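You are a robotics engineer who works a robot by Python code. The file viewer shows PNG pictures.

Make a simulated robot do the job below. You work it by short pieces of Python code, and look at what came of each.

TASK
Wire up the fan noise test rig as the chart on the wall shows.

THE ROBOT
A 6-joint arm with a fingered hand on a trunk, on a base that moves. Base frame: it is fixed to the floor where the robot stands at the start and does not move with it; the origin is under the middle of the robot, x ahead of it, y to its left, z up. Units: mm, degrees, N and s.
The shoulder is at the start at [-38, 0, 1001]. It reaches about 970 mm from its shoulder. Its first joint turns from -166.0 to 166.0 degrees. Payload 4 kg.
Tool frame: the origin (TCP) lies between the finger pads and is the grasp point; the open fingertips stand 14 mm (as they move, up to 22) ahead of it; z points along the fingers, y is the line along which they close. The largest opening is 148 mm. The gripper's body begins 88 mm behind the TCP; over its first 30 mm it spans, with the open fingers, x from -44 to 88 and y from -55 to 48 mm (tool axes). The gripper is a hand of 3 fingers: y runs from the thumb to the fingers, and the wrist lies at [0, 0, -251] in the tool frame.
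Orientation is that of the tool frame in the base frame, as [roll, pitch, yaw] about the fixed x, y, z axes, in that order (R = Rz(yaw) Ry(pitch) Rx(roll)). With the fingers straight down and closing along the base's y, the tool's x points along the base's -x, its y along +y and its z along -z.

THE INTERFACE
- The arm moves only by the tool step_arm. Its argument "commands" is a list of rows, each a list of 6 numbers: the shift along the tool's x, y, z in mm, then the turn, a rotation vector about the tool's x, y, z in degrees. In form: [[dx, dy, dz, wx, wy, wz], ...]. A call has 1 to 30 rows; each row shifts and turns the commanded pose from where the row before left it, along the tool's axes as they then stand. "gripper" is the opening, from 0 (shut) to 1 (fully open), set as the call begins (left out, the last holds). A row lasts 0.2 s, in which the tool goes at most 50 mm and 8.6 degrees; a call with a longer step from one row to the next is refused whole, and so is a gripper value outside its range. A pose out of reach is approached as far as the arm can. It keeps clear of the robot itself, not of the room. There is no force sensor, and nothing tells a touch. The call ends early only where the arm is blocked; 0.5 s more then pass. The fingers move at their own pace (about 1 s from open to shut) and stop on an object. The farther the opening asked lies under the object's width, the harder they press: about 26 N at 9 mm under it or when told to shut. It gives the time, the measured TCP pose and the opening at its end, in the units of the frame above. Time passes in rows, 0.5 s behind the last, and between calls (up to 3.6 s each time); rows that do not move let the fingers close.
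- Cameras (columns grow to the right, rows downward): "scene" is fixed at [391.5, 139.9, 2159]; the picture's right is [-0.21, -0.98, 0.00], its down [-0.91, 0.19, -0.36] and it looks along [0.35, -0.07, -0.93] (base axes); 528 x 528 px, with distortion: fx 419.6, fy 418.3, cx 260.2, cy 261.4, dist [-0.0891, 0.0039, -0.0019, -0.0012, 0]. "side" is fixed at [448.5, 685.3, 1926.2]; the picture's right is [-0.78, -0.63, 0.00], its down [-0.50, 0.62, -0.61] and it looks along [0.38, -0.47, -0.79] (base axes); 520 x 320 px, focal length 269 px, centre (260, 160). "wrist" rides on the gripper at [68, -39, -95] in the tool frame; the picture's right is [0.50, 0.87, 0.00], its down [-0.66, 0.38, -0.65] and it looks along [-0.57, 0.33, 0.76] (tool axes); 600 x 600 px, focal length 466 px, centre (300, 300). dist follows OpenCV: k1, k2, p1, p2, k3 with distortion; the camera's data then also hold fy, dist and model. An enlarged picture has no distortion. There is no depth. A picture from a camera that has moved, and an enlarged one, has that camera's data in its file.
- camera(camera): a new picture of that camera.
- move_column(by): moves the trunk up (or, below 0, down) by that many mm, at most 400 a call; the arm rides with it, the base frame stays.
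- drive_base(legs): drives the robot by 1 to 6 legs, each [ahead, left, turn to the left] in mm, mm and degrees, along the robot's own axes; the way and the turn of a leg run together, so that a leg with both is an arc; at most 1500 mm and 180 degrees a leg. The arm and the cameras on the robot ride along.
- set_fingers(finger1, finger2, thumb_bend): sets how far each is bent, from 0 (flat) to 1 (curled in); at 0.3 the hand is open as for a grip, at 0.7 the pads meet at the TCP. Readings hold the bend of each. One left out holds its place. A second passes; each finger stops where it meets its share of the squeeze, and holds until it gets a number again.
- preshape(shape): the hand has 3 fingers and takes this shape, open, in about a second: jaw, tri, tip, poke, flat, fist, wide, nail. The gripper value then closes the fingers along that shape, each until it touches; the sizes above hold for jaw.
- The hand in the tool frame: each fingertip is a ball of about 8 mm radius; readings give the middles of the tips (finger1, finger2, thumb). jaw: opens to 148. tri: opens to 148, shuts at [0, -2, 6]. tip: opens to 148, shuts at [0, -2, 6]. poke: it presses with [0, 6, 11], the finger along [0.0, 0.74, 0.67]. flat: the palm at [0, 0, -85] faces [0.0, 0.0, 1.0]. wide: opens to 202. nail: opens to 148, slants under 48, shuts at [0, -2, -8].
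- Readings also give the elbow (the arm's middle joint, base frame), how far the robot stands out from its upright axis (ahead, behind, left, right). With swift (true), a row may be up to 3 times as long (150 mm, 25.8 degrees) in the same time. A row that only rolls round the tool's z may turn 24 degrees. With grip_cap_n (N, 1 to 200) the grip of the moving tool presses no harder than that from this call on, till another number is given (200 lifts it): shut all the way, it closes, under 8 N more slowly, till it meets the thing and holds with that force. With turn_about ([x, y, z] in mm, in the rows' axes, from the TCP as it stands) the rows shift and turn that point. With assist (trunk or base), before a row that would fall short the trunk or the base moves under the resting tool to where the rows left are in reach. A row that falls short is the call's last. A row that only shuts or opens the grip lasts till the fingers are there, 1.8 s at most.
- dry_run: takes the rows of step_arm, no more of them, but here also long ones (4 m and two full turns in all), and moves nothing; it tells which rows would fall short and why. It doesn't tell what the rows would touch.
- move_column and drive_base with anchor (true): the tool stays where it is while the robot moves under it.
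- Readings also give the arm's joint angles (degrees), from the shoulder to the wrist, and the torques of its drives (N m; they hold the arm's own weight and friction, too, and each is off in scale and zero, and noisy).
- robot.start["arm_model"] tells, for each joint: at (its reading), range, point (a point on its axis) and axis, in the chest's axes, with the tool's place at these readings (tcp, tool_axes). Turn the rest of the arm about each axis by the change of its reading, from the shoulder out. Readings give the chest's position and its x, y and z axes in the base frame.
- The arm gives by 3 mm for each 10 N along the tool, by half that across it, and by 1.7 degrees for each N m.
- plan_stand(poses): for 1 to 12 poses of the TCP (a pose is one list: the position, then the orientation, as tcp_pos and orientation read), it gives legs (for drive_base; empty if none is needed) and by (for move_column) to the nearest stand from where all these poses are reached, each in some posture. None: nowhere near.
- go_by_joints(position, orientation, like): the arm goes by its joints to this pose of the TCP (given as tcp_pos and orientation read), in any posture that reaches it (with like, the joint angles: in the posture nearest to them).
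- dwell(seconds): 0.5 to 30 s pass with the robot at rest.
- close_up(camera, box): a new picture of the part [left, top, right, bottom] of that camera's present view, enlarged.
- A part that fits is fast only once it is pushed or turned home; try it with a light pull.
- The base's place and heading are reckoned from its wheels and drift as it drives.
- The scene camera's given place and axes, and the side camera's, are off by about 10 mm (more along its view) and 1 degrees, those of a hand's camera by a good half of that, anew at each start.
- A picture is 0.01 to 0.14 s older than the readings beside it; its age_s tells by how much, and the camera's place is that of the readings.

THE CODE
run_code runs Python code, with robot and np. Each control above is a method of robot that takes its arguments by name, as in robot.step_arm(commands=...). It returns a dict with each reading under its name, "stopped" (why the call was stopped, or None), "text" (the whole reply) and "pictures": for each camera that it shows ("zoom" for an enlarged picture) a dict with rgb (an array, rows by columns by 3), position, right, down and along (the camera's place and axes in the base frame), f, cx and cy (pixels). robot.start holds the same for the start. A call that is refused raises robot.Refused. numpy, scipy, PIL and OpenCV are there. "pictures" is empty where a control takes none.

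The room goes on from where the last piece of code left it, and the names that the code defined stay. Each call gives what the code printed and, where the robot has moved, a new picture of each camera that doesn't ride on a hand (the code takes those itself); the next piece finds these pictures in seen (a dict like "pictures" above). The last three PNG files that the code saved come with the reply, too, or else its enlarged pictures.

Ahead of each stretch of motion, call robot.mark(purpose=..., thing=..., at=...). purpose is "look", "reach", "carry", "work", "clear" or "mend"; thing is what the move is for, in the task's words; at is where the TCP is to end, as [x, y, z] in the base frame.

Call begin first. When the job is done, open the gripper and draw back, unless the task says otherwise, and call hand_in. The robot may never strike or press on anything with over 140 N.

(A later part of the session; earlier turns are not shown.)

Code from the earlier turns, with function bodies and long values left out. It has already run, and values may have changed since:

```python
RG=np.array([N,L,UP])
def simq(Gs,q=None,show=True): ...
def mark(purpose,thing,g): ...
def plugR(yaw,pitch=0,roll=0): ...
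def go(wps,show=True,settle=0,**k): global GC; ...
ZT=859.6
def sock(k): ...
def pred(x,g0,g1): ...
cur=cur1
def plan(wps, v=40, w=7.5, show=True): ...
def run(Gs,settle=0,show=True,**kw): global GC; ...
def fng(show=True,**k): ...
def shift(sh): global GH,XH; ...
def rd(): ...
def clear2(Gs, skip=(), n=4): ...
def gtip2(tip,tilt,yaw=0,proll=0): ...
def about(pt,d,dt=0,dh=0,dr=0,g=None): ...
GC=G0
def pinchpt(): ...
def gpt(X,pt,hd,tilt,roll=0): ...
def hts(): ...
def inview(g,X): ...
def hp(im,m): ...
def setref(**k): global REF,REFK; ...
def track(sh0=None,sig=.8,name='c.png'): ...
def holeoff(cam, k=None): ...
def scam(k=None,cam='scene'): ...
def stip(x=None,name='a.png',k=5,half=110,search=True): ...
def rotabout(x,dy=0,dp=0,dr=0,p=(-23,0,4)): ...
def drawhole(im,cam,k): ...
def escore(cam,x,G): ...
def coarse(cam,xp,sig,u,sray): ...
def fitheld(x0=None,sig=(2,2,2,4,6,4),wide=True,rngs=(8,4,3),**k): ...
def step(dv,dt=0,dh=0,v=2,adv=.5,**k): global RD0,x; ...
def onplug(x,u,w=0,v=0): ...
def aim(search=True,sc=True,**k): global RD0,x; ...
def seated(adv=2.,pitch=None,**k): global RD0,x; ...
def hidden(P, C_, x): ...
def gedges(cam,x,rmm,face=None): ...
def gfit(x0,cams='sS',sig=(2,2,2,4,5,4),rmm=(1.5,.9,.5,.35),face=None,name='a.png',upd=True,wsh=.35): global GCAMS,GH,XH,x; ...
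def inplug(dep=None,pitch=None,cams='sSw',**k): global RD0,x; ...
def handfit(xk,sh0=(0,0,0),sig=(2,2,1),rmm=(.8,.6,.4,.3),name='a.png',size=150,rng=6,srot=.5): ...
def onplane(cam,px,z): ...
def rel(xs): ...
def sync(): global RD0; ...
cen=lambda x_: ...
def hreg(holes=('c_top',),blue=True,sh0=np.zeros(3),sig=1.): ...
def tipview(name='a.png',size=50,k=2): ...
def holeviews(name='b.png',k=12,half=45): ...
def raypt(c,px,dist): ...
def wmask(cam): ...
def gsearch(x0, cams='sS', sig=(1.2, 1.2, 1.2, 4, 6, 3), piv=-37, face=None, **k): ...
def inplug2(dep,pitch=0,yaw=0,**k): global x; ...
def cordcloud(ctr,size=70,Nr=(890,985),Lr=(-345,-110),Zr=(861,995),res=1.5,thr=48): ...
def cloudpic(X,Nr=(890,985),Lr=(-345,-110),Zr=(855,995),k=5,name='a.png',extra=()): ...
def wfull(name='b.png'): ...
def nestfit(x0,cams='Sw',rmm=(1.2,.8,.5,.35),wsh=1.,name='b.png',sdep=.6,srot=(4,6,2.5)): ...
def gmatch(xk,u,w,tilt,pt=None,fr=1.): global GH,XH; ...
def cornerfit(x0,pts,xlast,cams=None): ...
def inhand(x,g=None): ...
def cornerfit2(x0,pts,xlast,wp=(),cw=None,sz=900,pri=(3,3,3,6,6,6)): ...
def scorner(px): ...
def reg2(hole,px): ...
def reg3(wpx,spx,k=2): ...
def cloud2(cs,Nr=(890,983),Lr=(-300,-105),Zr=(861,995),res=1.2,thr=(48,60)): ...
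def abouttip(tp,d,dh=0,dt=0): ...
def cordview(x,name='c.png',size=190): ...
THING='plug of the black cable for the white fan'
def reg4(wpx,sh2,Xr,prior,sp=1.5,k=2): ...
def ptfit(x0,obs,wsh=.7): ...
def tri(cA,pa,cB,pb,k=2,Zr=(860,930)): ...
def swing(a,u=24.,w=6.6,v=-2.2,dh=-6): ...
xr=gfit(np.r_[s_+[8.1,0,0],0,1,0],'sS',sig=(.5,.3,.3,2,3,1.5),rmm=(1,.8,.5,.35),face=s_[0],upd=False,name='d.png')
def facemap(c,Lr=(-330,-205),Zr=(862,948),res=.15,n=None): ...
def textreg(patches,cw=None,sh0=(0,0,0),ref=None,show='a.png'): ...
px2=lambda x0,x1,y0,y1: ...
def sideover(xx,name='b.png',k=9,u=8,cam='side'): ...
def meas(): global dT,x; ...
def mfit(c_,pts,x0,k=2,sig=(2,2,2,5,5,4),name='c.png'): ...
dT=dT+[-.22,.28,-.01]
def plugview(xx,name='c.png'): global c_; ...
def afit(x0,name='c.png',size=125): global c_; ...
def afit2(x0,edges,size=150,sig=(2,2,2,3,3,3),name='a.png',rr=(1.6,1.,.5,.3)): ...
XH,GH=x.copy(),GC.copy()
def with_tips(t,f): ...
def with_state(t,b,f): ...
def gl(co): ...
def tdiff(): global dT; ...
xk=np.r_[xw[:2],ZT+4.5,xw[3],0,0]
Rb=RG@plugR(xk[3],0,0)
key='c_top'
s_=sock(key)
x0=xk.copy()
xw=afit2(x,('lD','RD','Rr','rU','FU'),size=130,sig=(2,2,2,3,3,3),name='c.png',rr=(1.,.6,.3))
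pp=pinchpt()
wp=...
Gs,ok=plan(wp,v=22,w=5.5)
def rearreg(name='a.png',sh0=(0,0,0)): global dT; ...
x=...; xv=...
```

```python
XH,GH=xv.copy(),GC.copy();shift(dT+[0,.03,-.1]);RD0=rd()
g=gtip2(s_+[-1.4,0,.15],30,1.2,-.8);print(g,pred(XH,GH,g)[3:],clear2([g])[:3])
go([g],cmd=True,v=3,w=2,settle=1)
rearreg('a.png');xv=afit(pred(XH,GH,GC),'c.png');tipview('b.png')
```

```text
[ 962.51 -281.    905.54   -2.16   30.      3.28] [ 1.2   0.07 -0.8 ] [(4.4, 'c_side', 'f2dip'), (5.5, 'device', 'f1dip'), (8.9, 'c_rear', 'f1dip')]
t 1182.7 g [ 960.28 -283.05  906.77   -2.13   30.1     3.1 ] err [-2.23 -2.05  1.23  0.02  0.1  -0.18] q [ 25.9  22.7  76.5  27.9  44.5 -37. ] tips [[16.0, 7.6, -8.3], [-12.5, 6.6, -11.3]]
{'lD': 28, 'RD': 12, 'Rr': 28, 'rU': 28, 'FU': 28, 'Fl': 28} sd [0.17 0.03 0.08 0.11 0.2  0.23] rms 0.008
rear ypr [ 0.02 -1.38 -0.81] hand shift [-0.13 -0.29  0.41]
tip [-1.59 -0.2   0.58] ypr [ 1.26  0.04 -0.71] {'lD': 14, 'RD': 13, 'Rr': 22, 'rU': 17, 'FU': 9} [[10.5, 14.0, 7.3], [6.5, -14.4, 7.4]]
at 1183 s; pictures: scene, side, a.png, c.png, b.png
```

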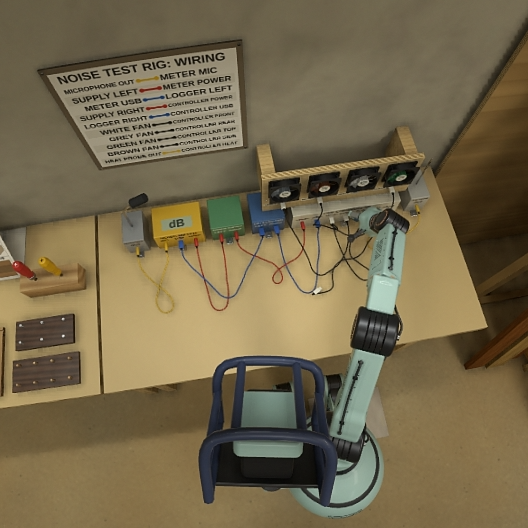

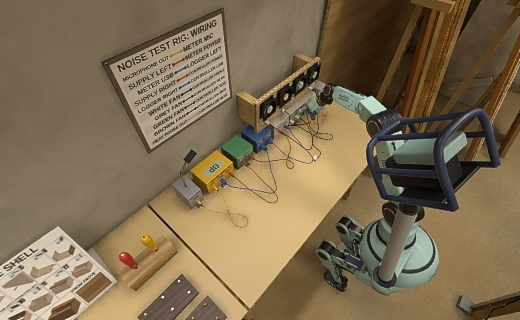

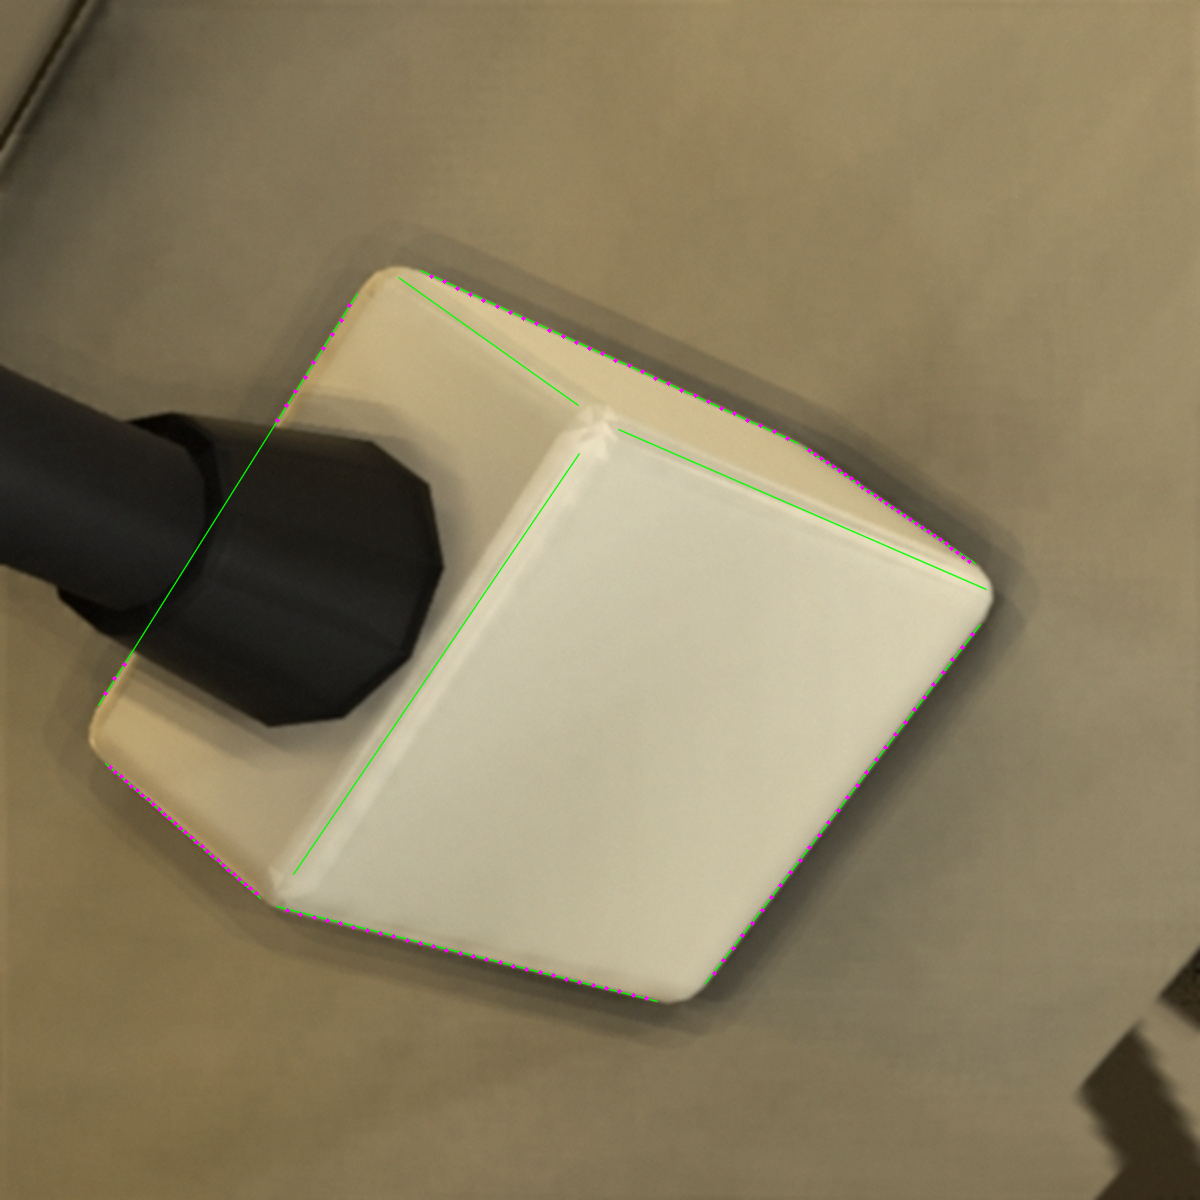

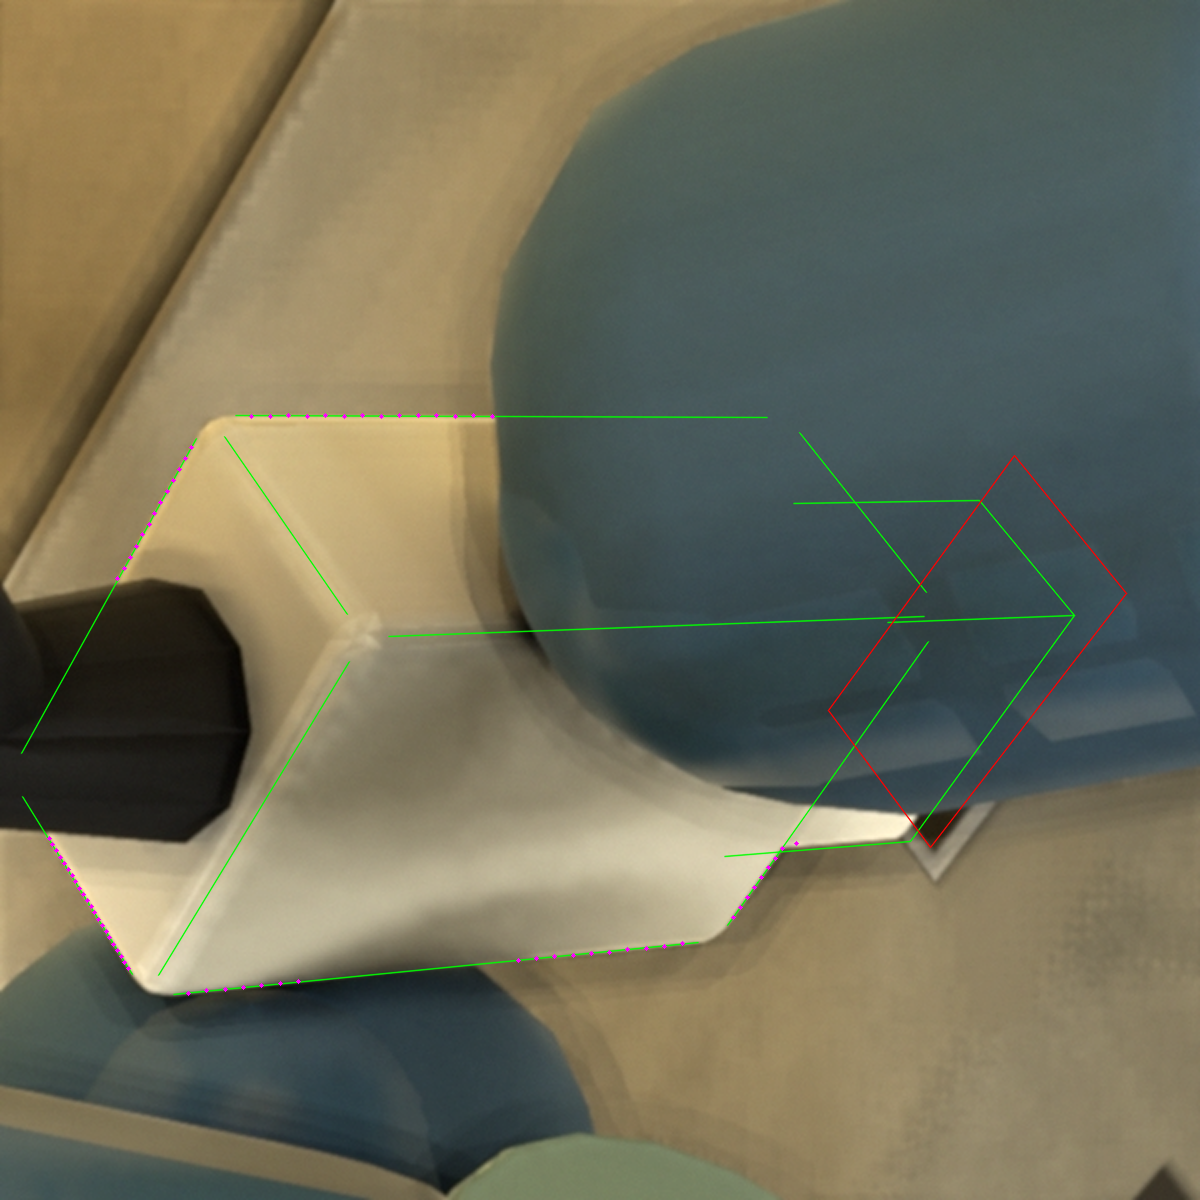

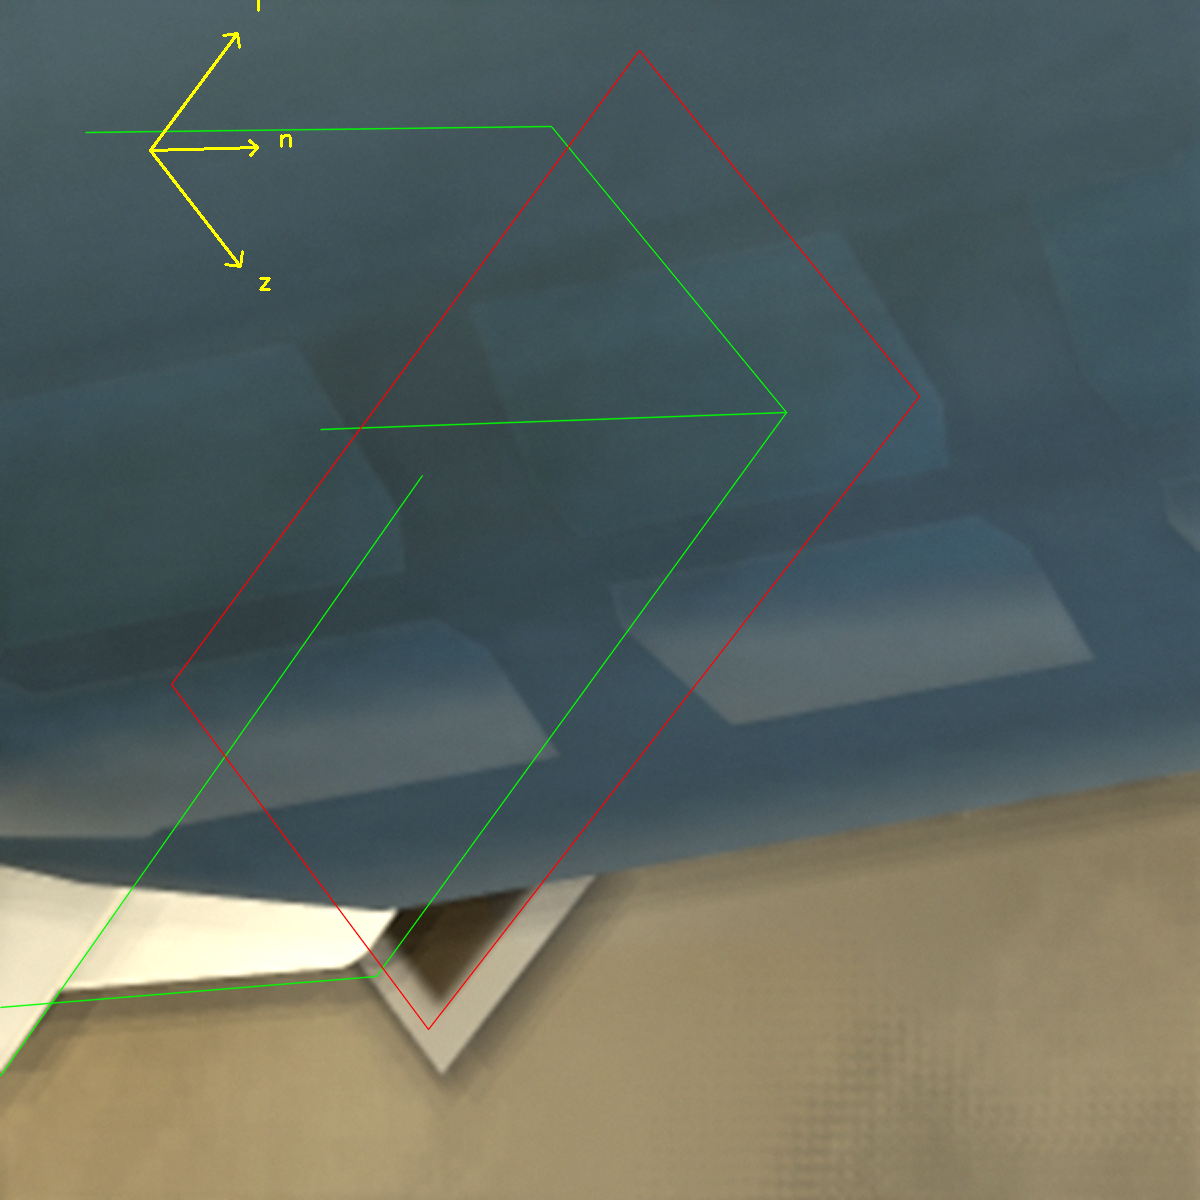

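```python
XH,GH=xv.copy(),GC.copy();shift(dT);RD0=rd();mark('work',THING,GC+[5,0,0,0,0,0])
go([GC+[1.5,.3,-.4,0,0,0]],cmd=True,v=2,w=2,settle=1)
rearreg('a.png');xv=afit(pred(XH,GH,GC),'c.png');tipview('b.png')
```

```text
t 1183.4 g [ 961.09 -283.21  905.37   -2.13   30.1     3.1 ] err [-2.79 -2.22 -0.18  0.02  0.1  -0.18] q [ 25.8  23.   76.2  27.8  44.5 -36.9] tips [[16.0, 7.6, -8.3], [-12.5, 6.6, -11.3]]
{'lD': 28, 'RD': 12, 'Rr': 28, 'rU': 28, 'FU': 28, 'Fl': 28} sd [0.17 0.03 0.08 0.11 0.2  0.23] rms 0.008
rear ypr [-0.02 -1.39 -0.83] hand shift [ 0.02 -0.46 -0.28]
tip [-0.12 -0.27  0.25] ypr [ 1.41  1.01 -0.88] {'lD': 14, 'RD': 13, 'Rr': 21, 'rU': 18, 'FU': 9} [[10.7, 13.9, 7.3], [6.6, -14.4, 7.4]]
at 1183 s; pictures: scene, side, a.png, c.png, b.png
```

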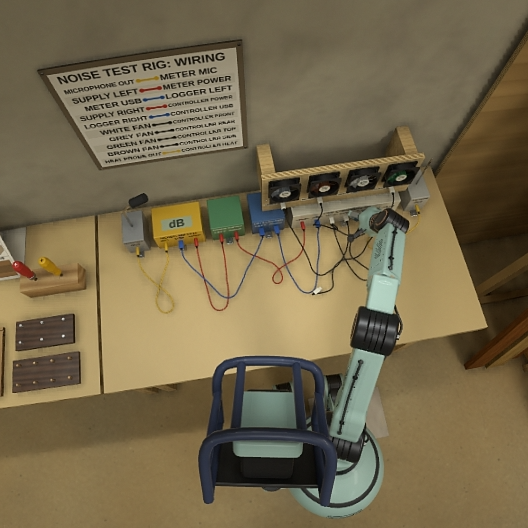

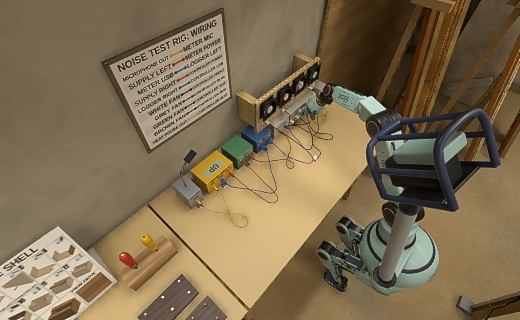

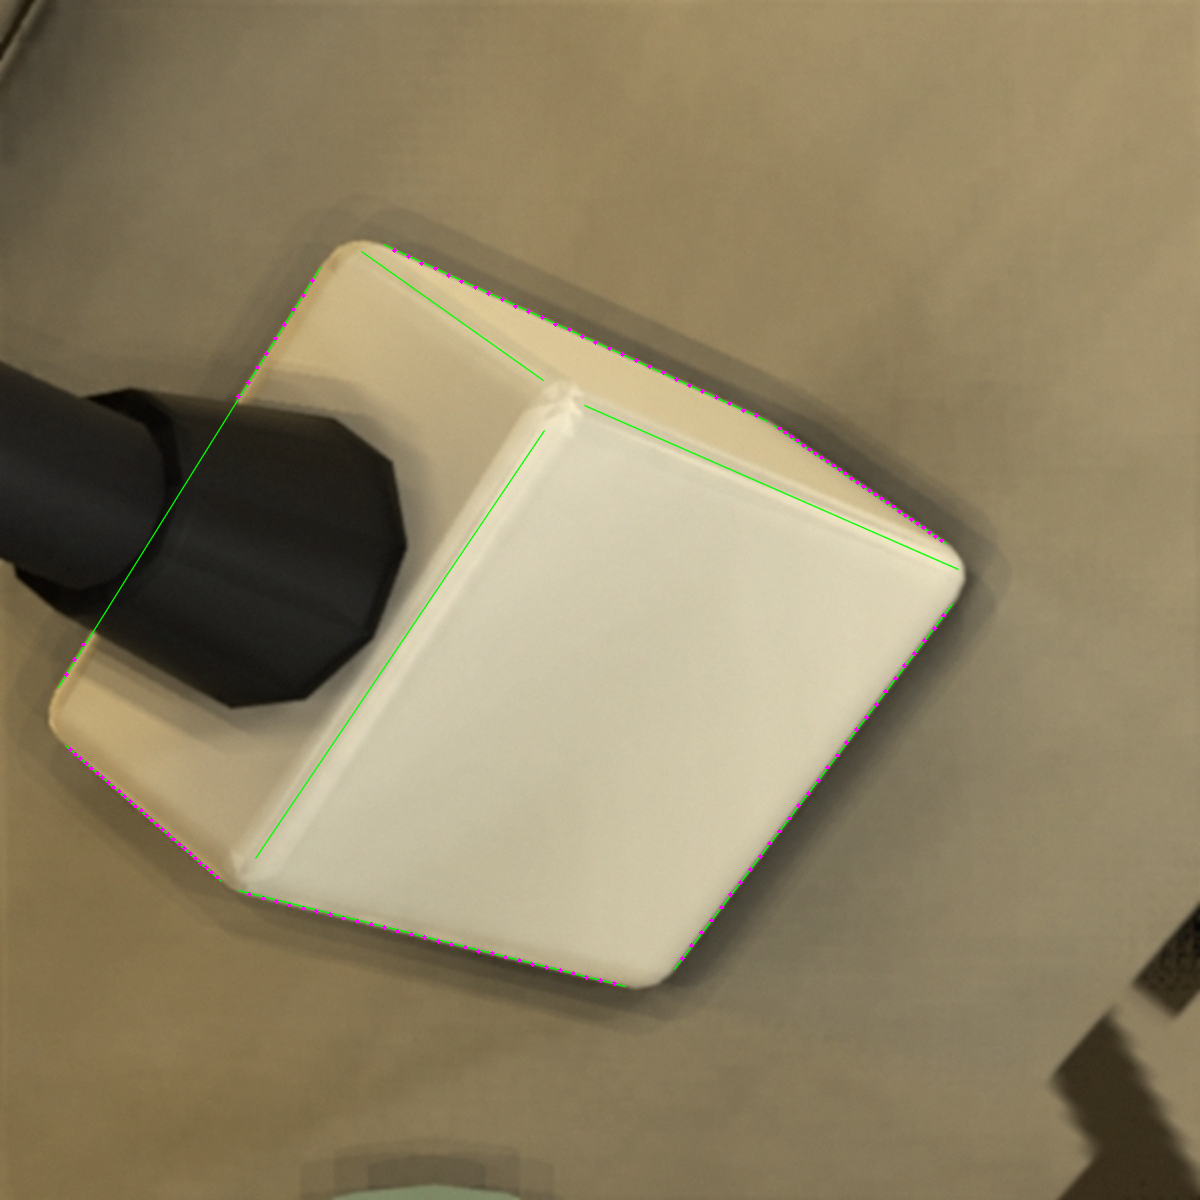

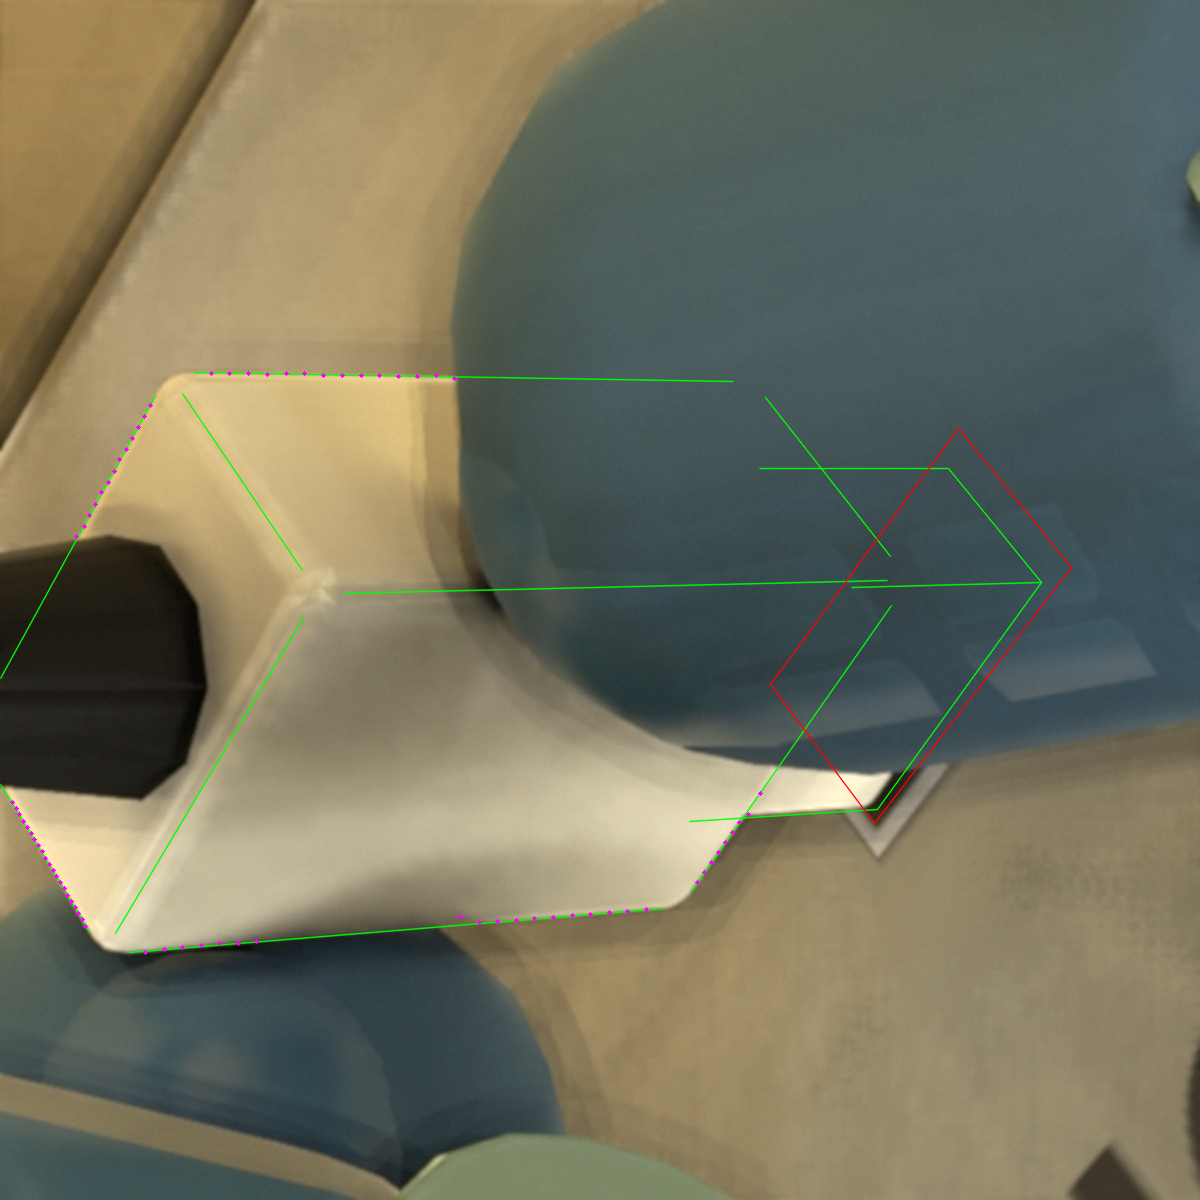

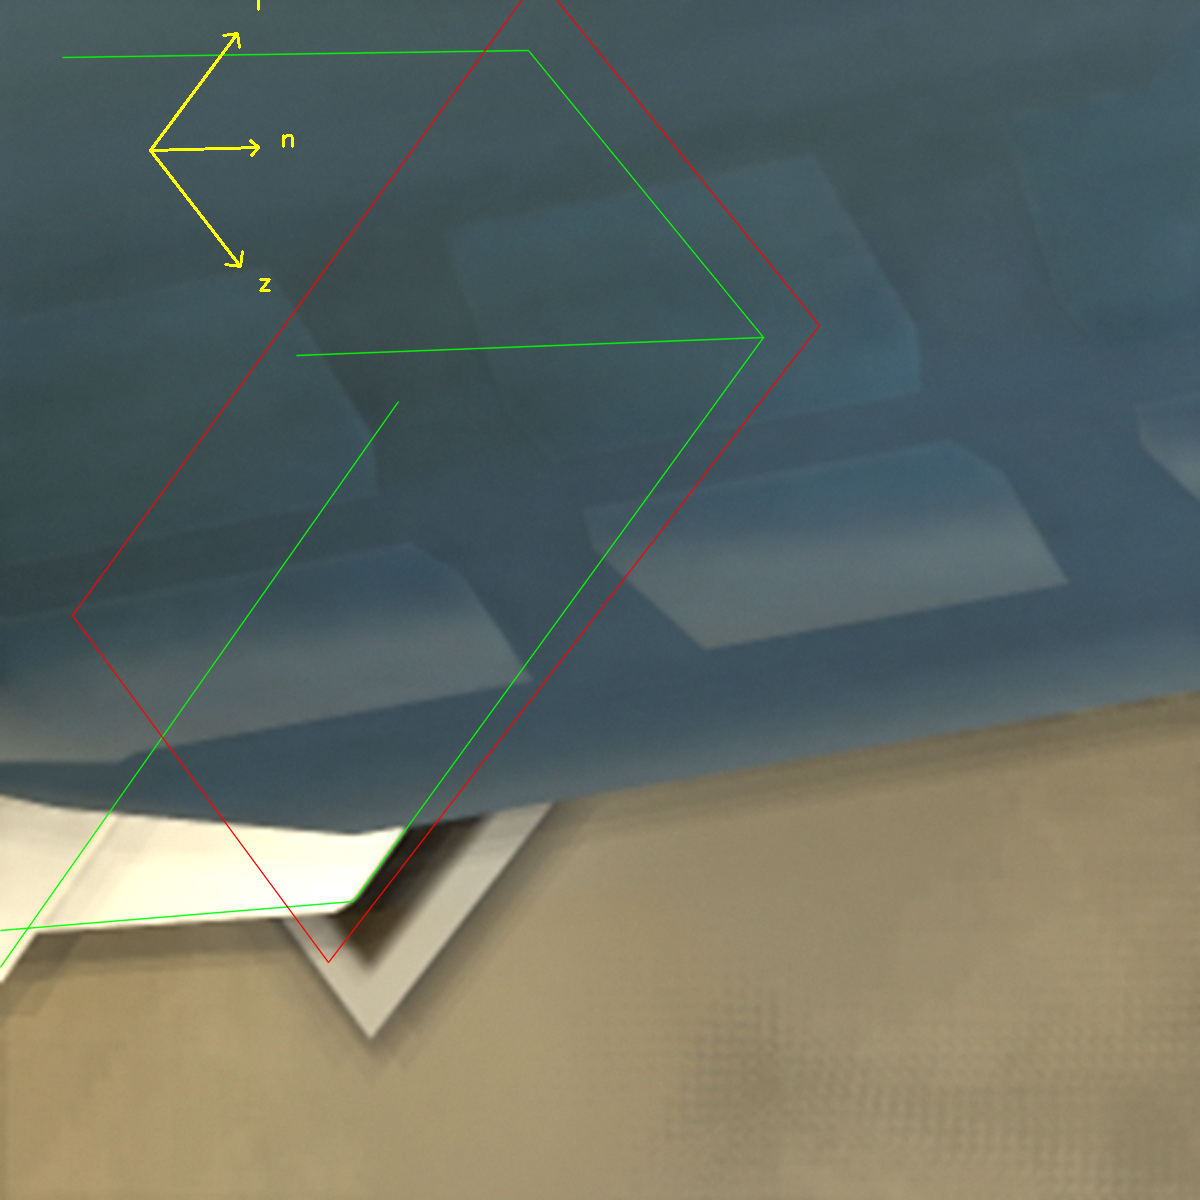

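```python
XH,GH=xv.copy(),GC.copy();shift(dT);RD0=rd()
go([GC+[3.4,.3,.1,0,0,0]],cmd=True,v=1.4,w=2,settle=1)
rearreg('a.png');xv=afit(pred(XH,GH,GC)+[-1.5,0,0,0,0,0],'c.png');tipview('b.png');print(clear2([GC+np.r_[dT,0,0,0]]))
```

```text
t 1184.3 g [ 963.57 -282.68  905.37   -2.13   30.1     3.1 ] err [-3.74 -1.53  0.    0.02  0.1  -0.18] q [ 25.7  23.4  75.4  27.5  44.8 -36.4] tips [[14.6, 6.2, -8.1], [-12.2, 5.7, -10.7]]
{'lD': 28, 'RD': 12, 'Rr': 28, 'rU': 28, 'FU': 28, 'Fl': 28} sd [0.16 0.03 0.08 0.12 0.21 0.24] rms 0.008
rear ypr [-0.   -1.39 -0.78] hand shift [-0.72 -0.02  0.34]
tip [ 0.82 -0.3   0.2 ] ypr [ 0.23  0.26 -0.02] {'lD': 15, 'RD': 13, 'Rr': 15, 'rU': 19, 'FU': 12} [[10.9, 12.6, 6.4], [8.1, -14.1, 6.8]]
[(2.7, 'device', 'f1dip'), (4.1, 'c_side', 'f2dip'), (5.3, 'device', 'f2dip'), (6.1, 'device', 'thtip')]
at 1184 s; pictures: scene, side, a.png, c.png, b.png
```

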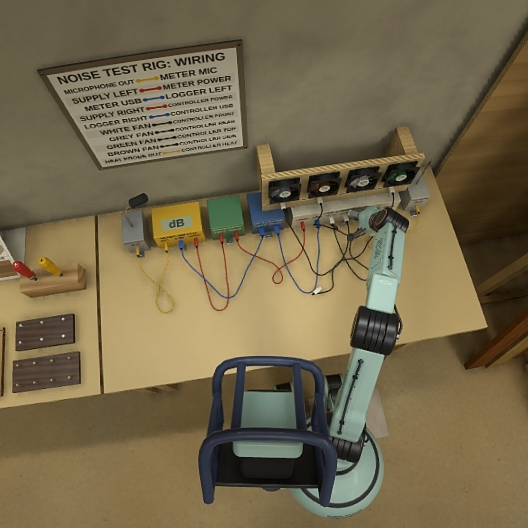

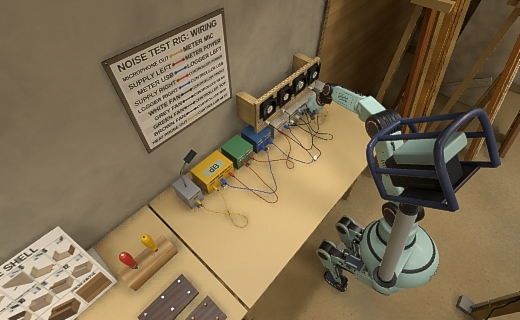

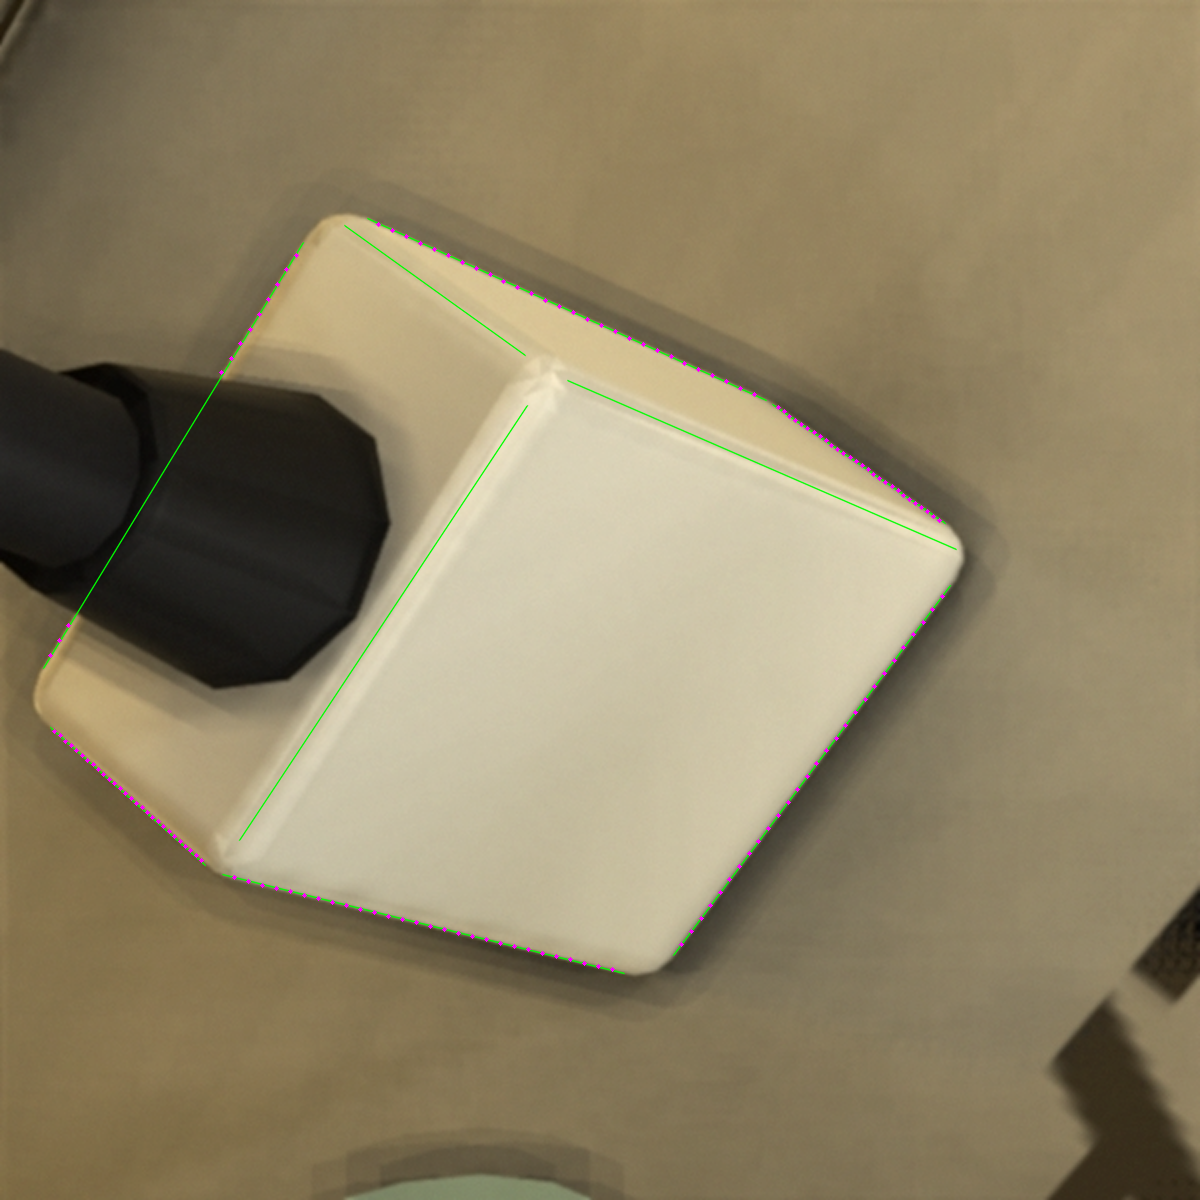

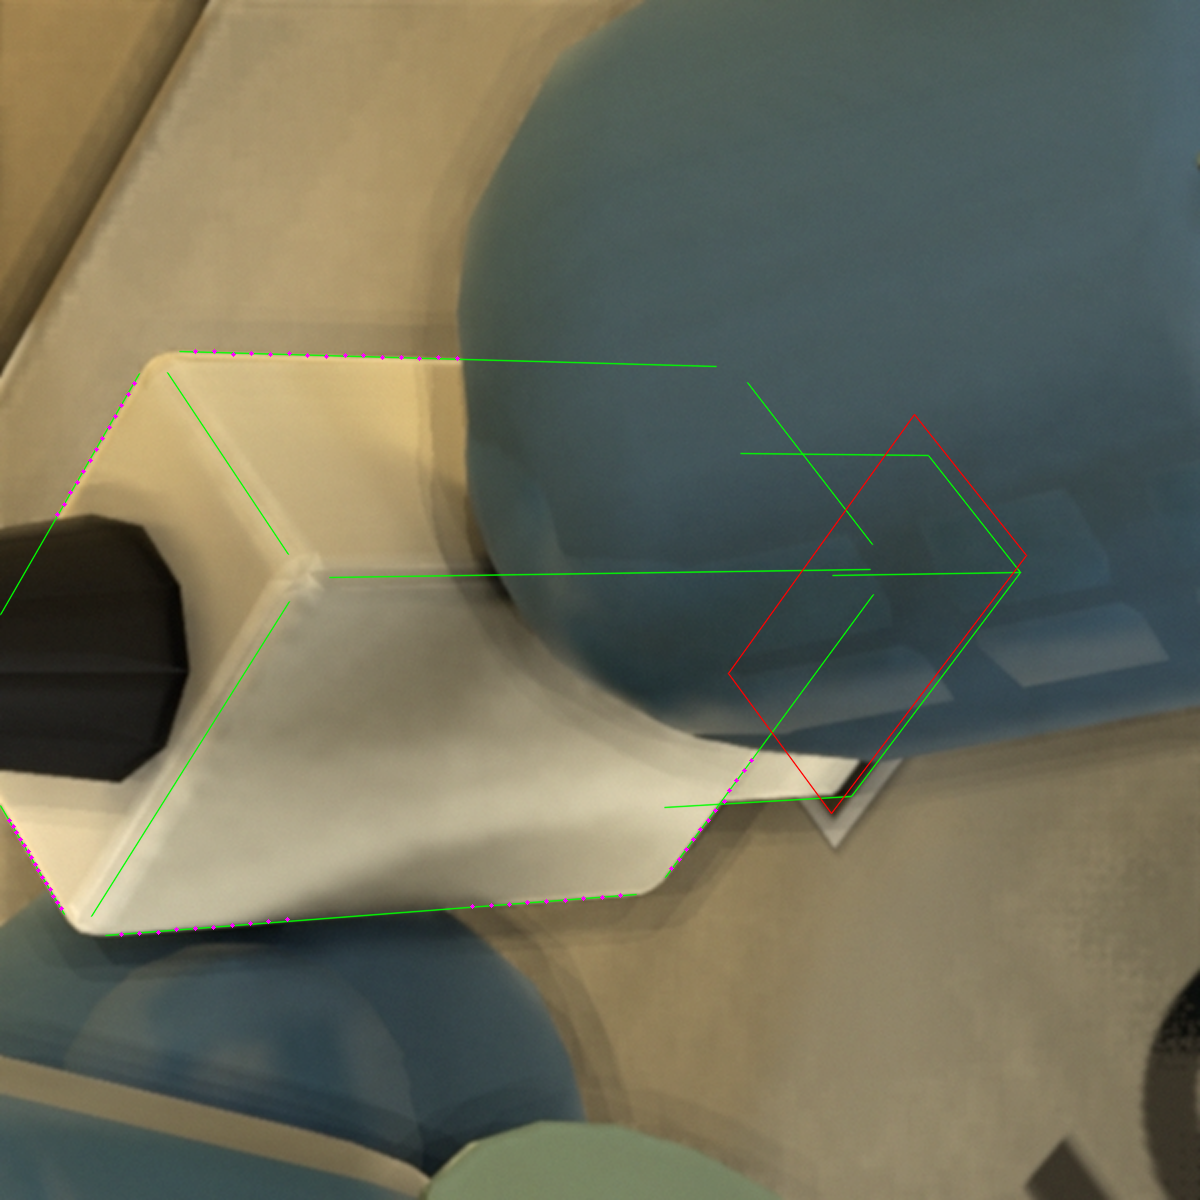

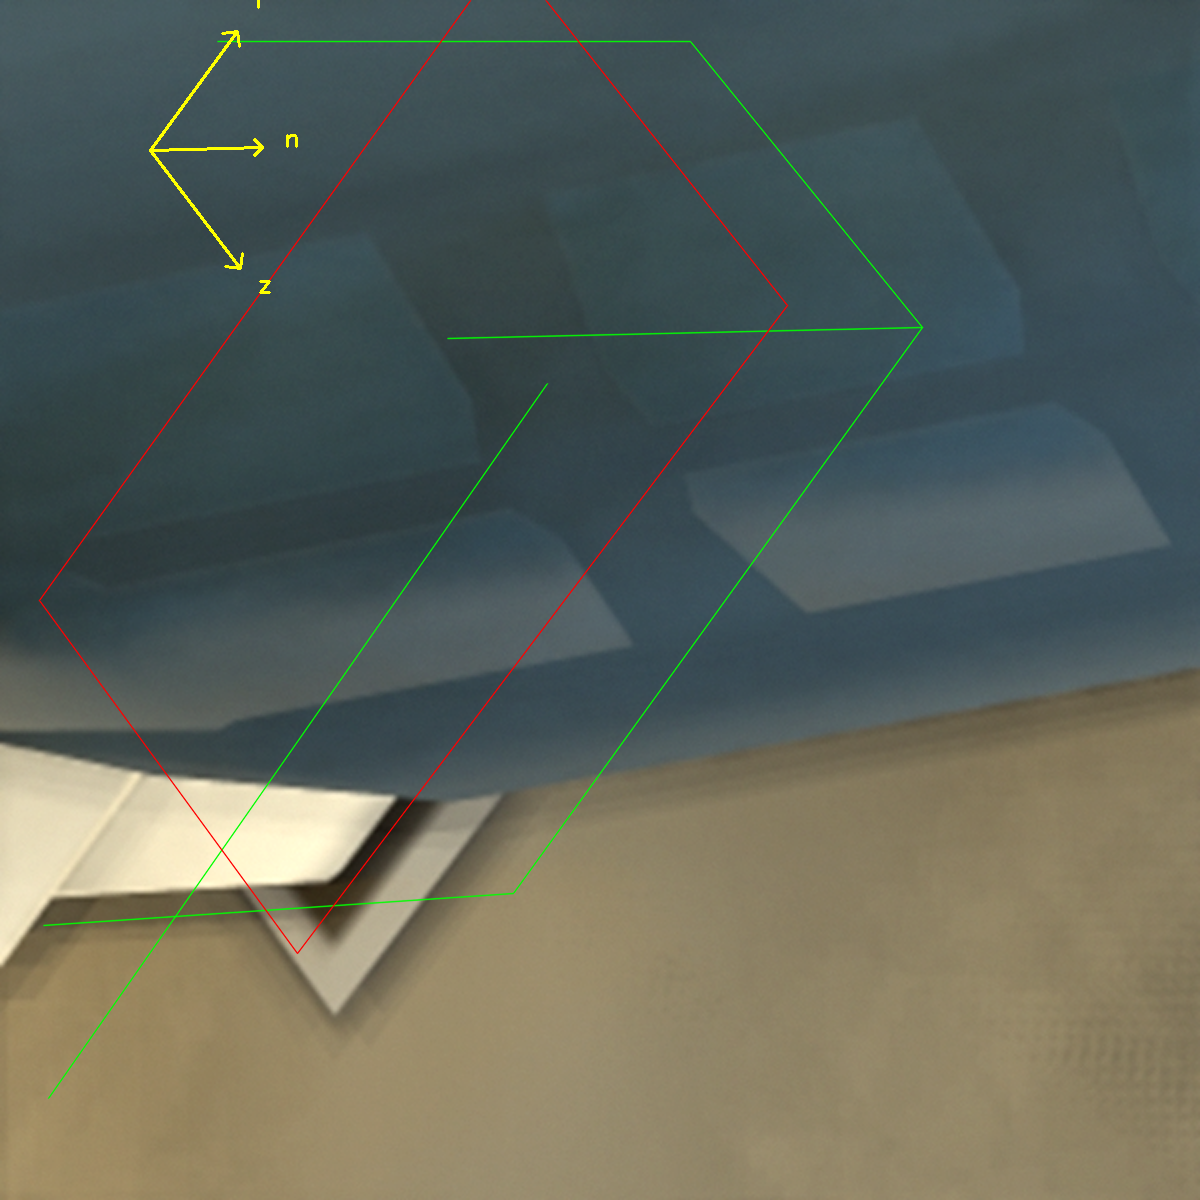

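```python
XH,GH=xv.copy(),GC.copy();shift(dT);RD0=rd()
go([GC+[2.0,-.15,-.1,0,0,0]],cmd=True,v=1.,w=2,settle=1)
rearreg('a.png');xv=afit(pred(XH,GH,GC)+[-1.3,0,0,0,0,0],'c.png');tipview('b.png');print(clear2([GC+np.r_[dT,0,0,0]]))
```

```text
t 1185.2 g [ 967.01 -281.59  905.87   -2.13   30.1     3.1 ] err [-1.57 -0.27  0.26  0.02  0.1  -0.18] q [ 25.5  23.7  74.8  27.3  45.  -36. ] tips [[14.6, 6.2, -8.1], [-12.2, 5.7, -10.7]]
{'lD': 28, 'RD': 12, 'Rr': 28, 'rU': 28, 'FU': 28, 'Fl': 28} sd [0.16 0.03 0.07 0.12 0.21 0.24] rms 0.007
rear ypr [ 0.   -1.43 -0.78] hand shift [0.65 0.71 0.38]
tip [ 0.99 -0.31  0.18] ypr [-1.95  0.33  0.11] {'lD': 18, 'RD': 13, 'Rr': 23, 'rU': 19, 'FU': 14} [[12.9, 12.6, 6.6], [11.1, -14.3, 7.2]]
[(0.1, 'device', 'f1dip'), (2.7, 'device', 'f2dip'), (3.5, 'device', 'thtip'), (4.7, 'c_side', 'f2dip')]
at 1185 s; pictures: scene, side, a.png, c.png, b.png
```

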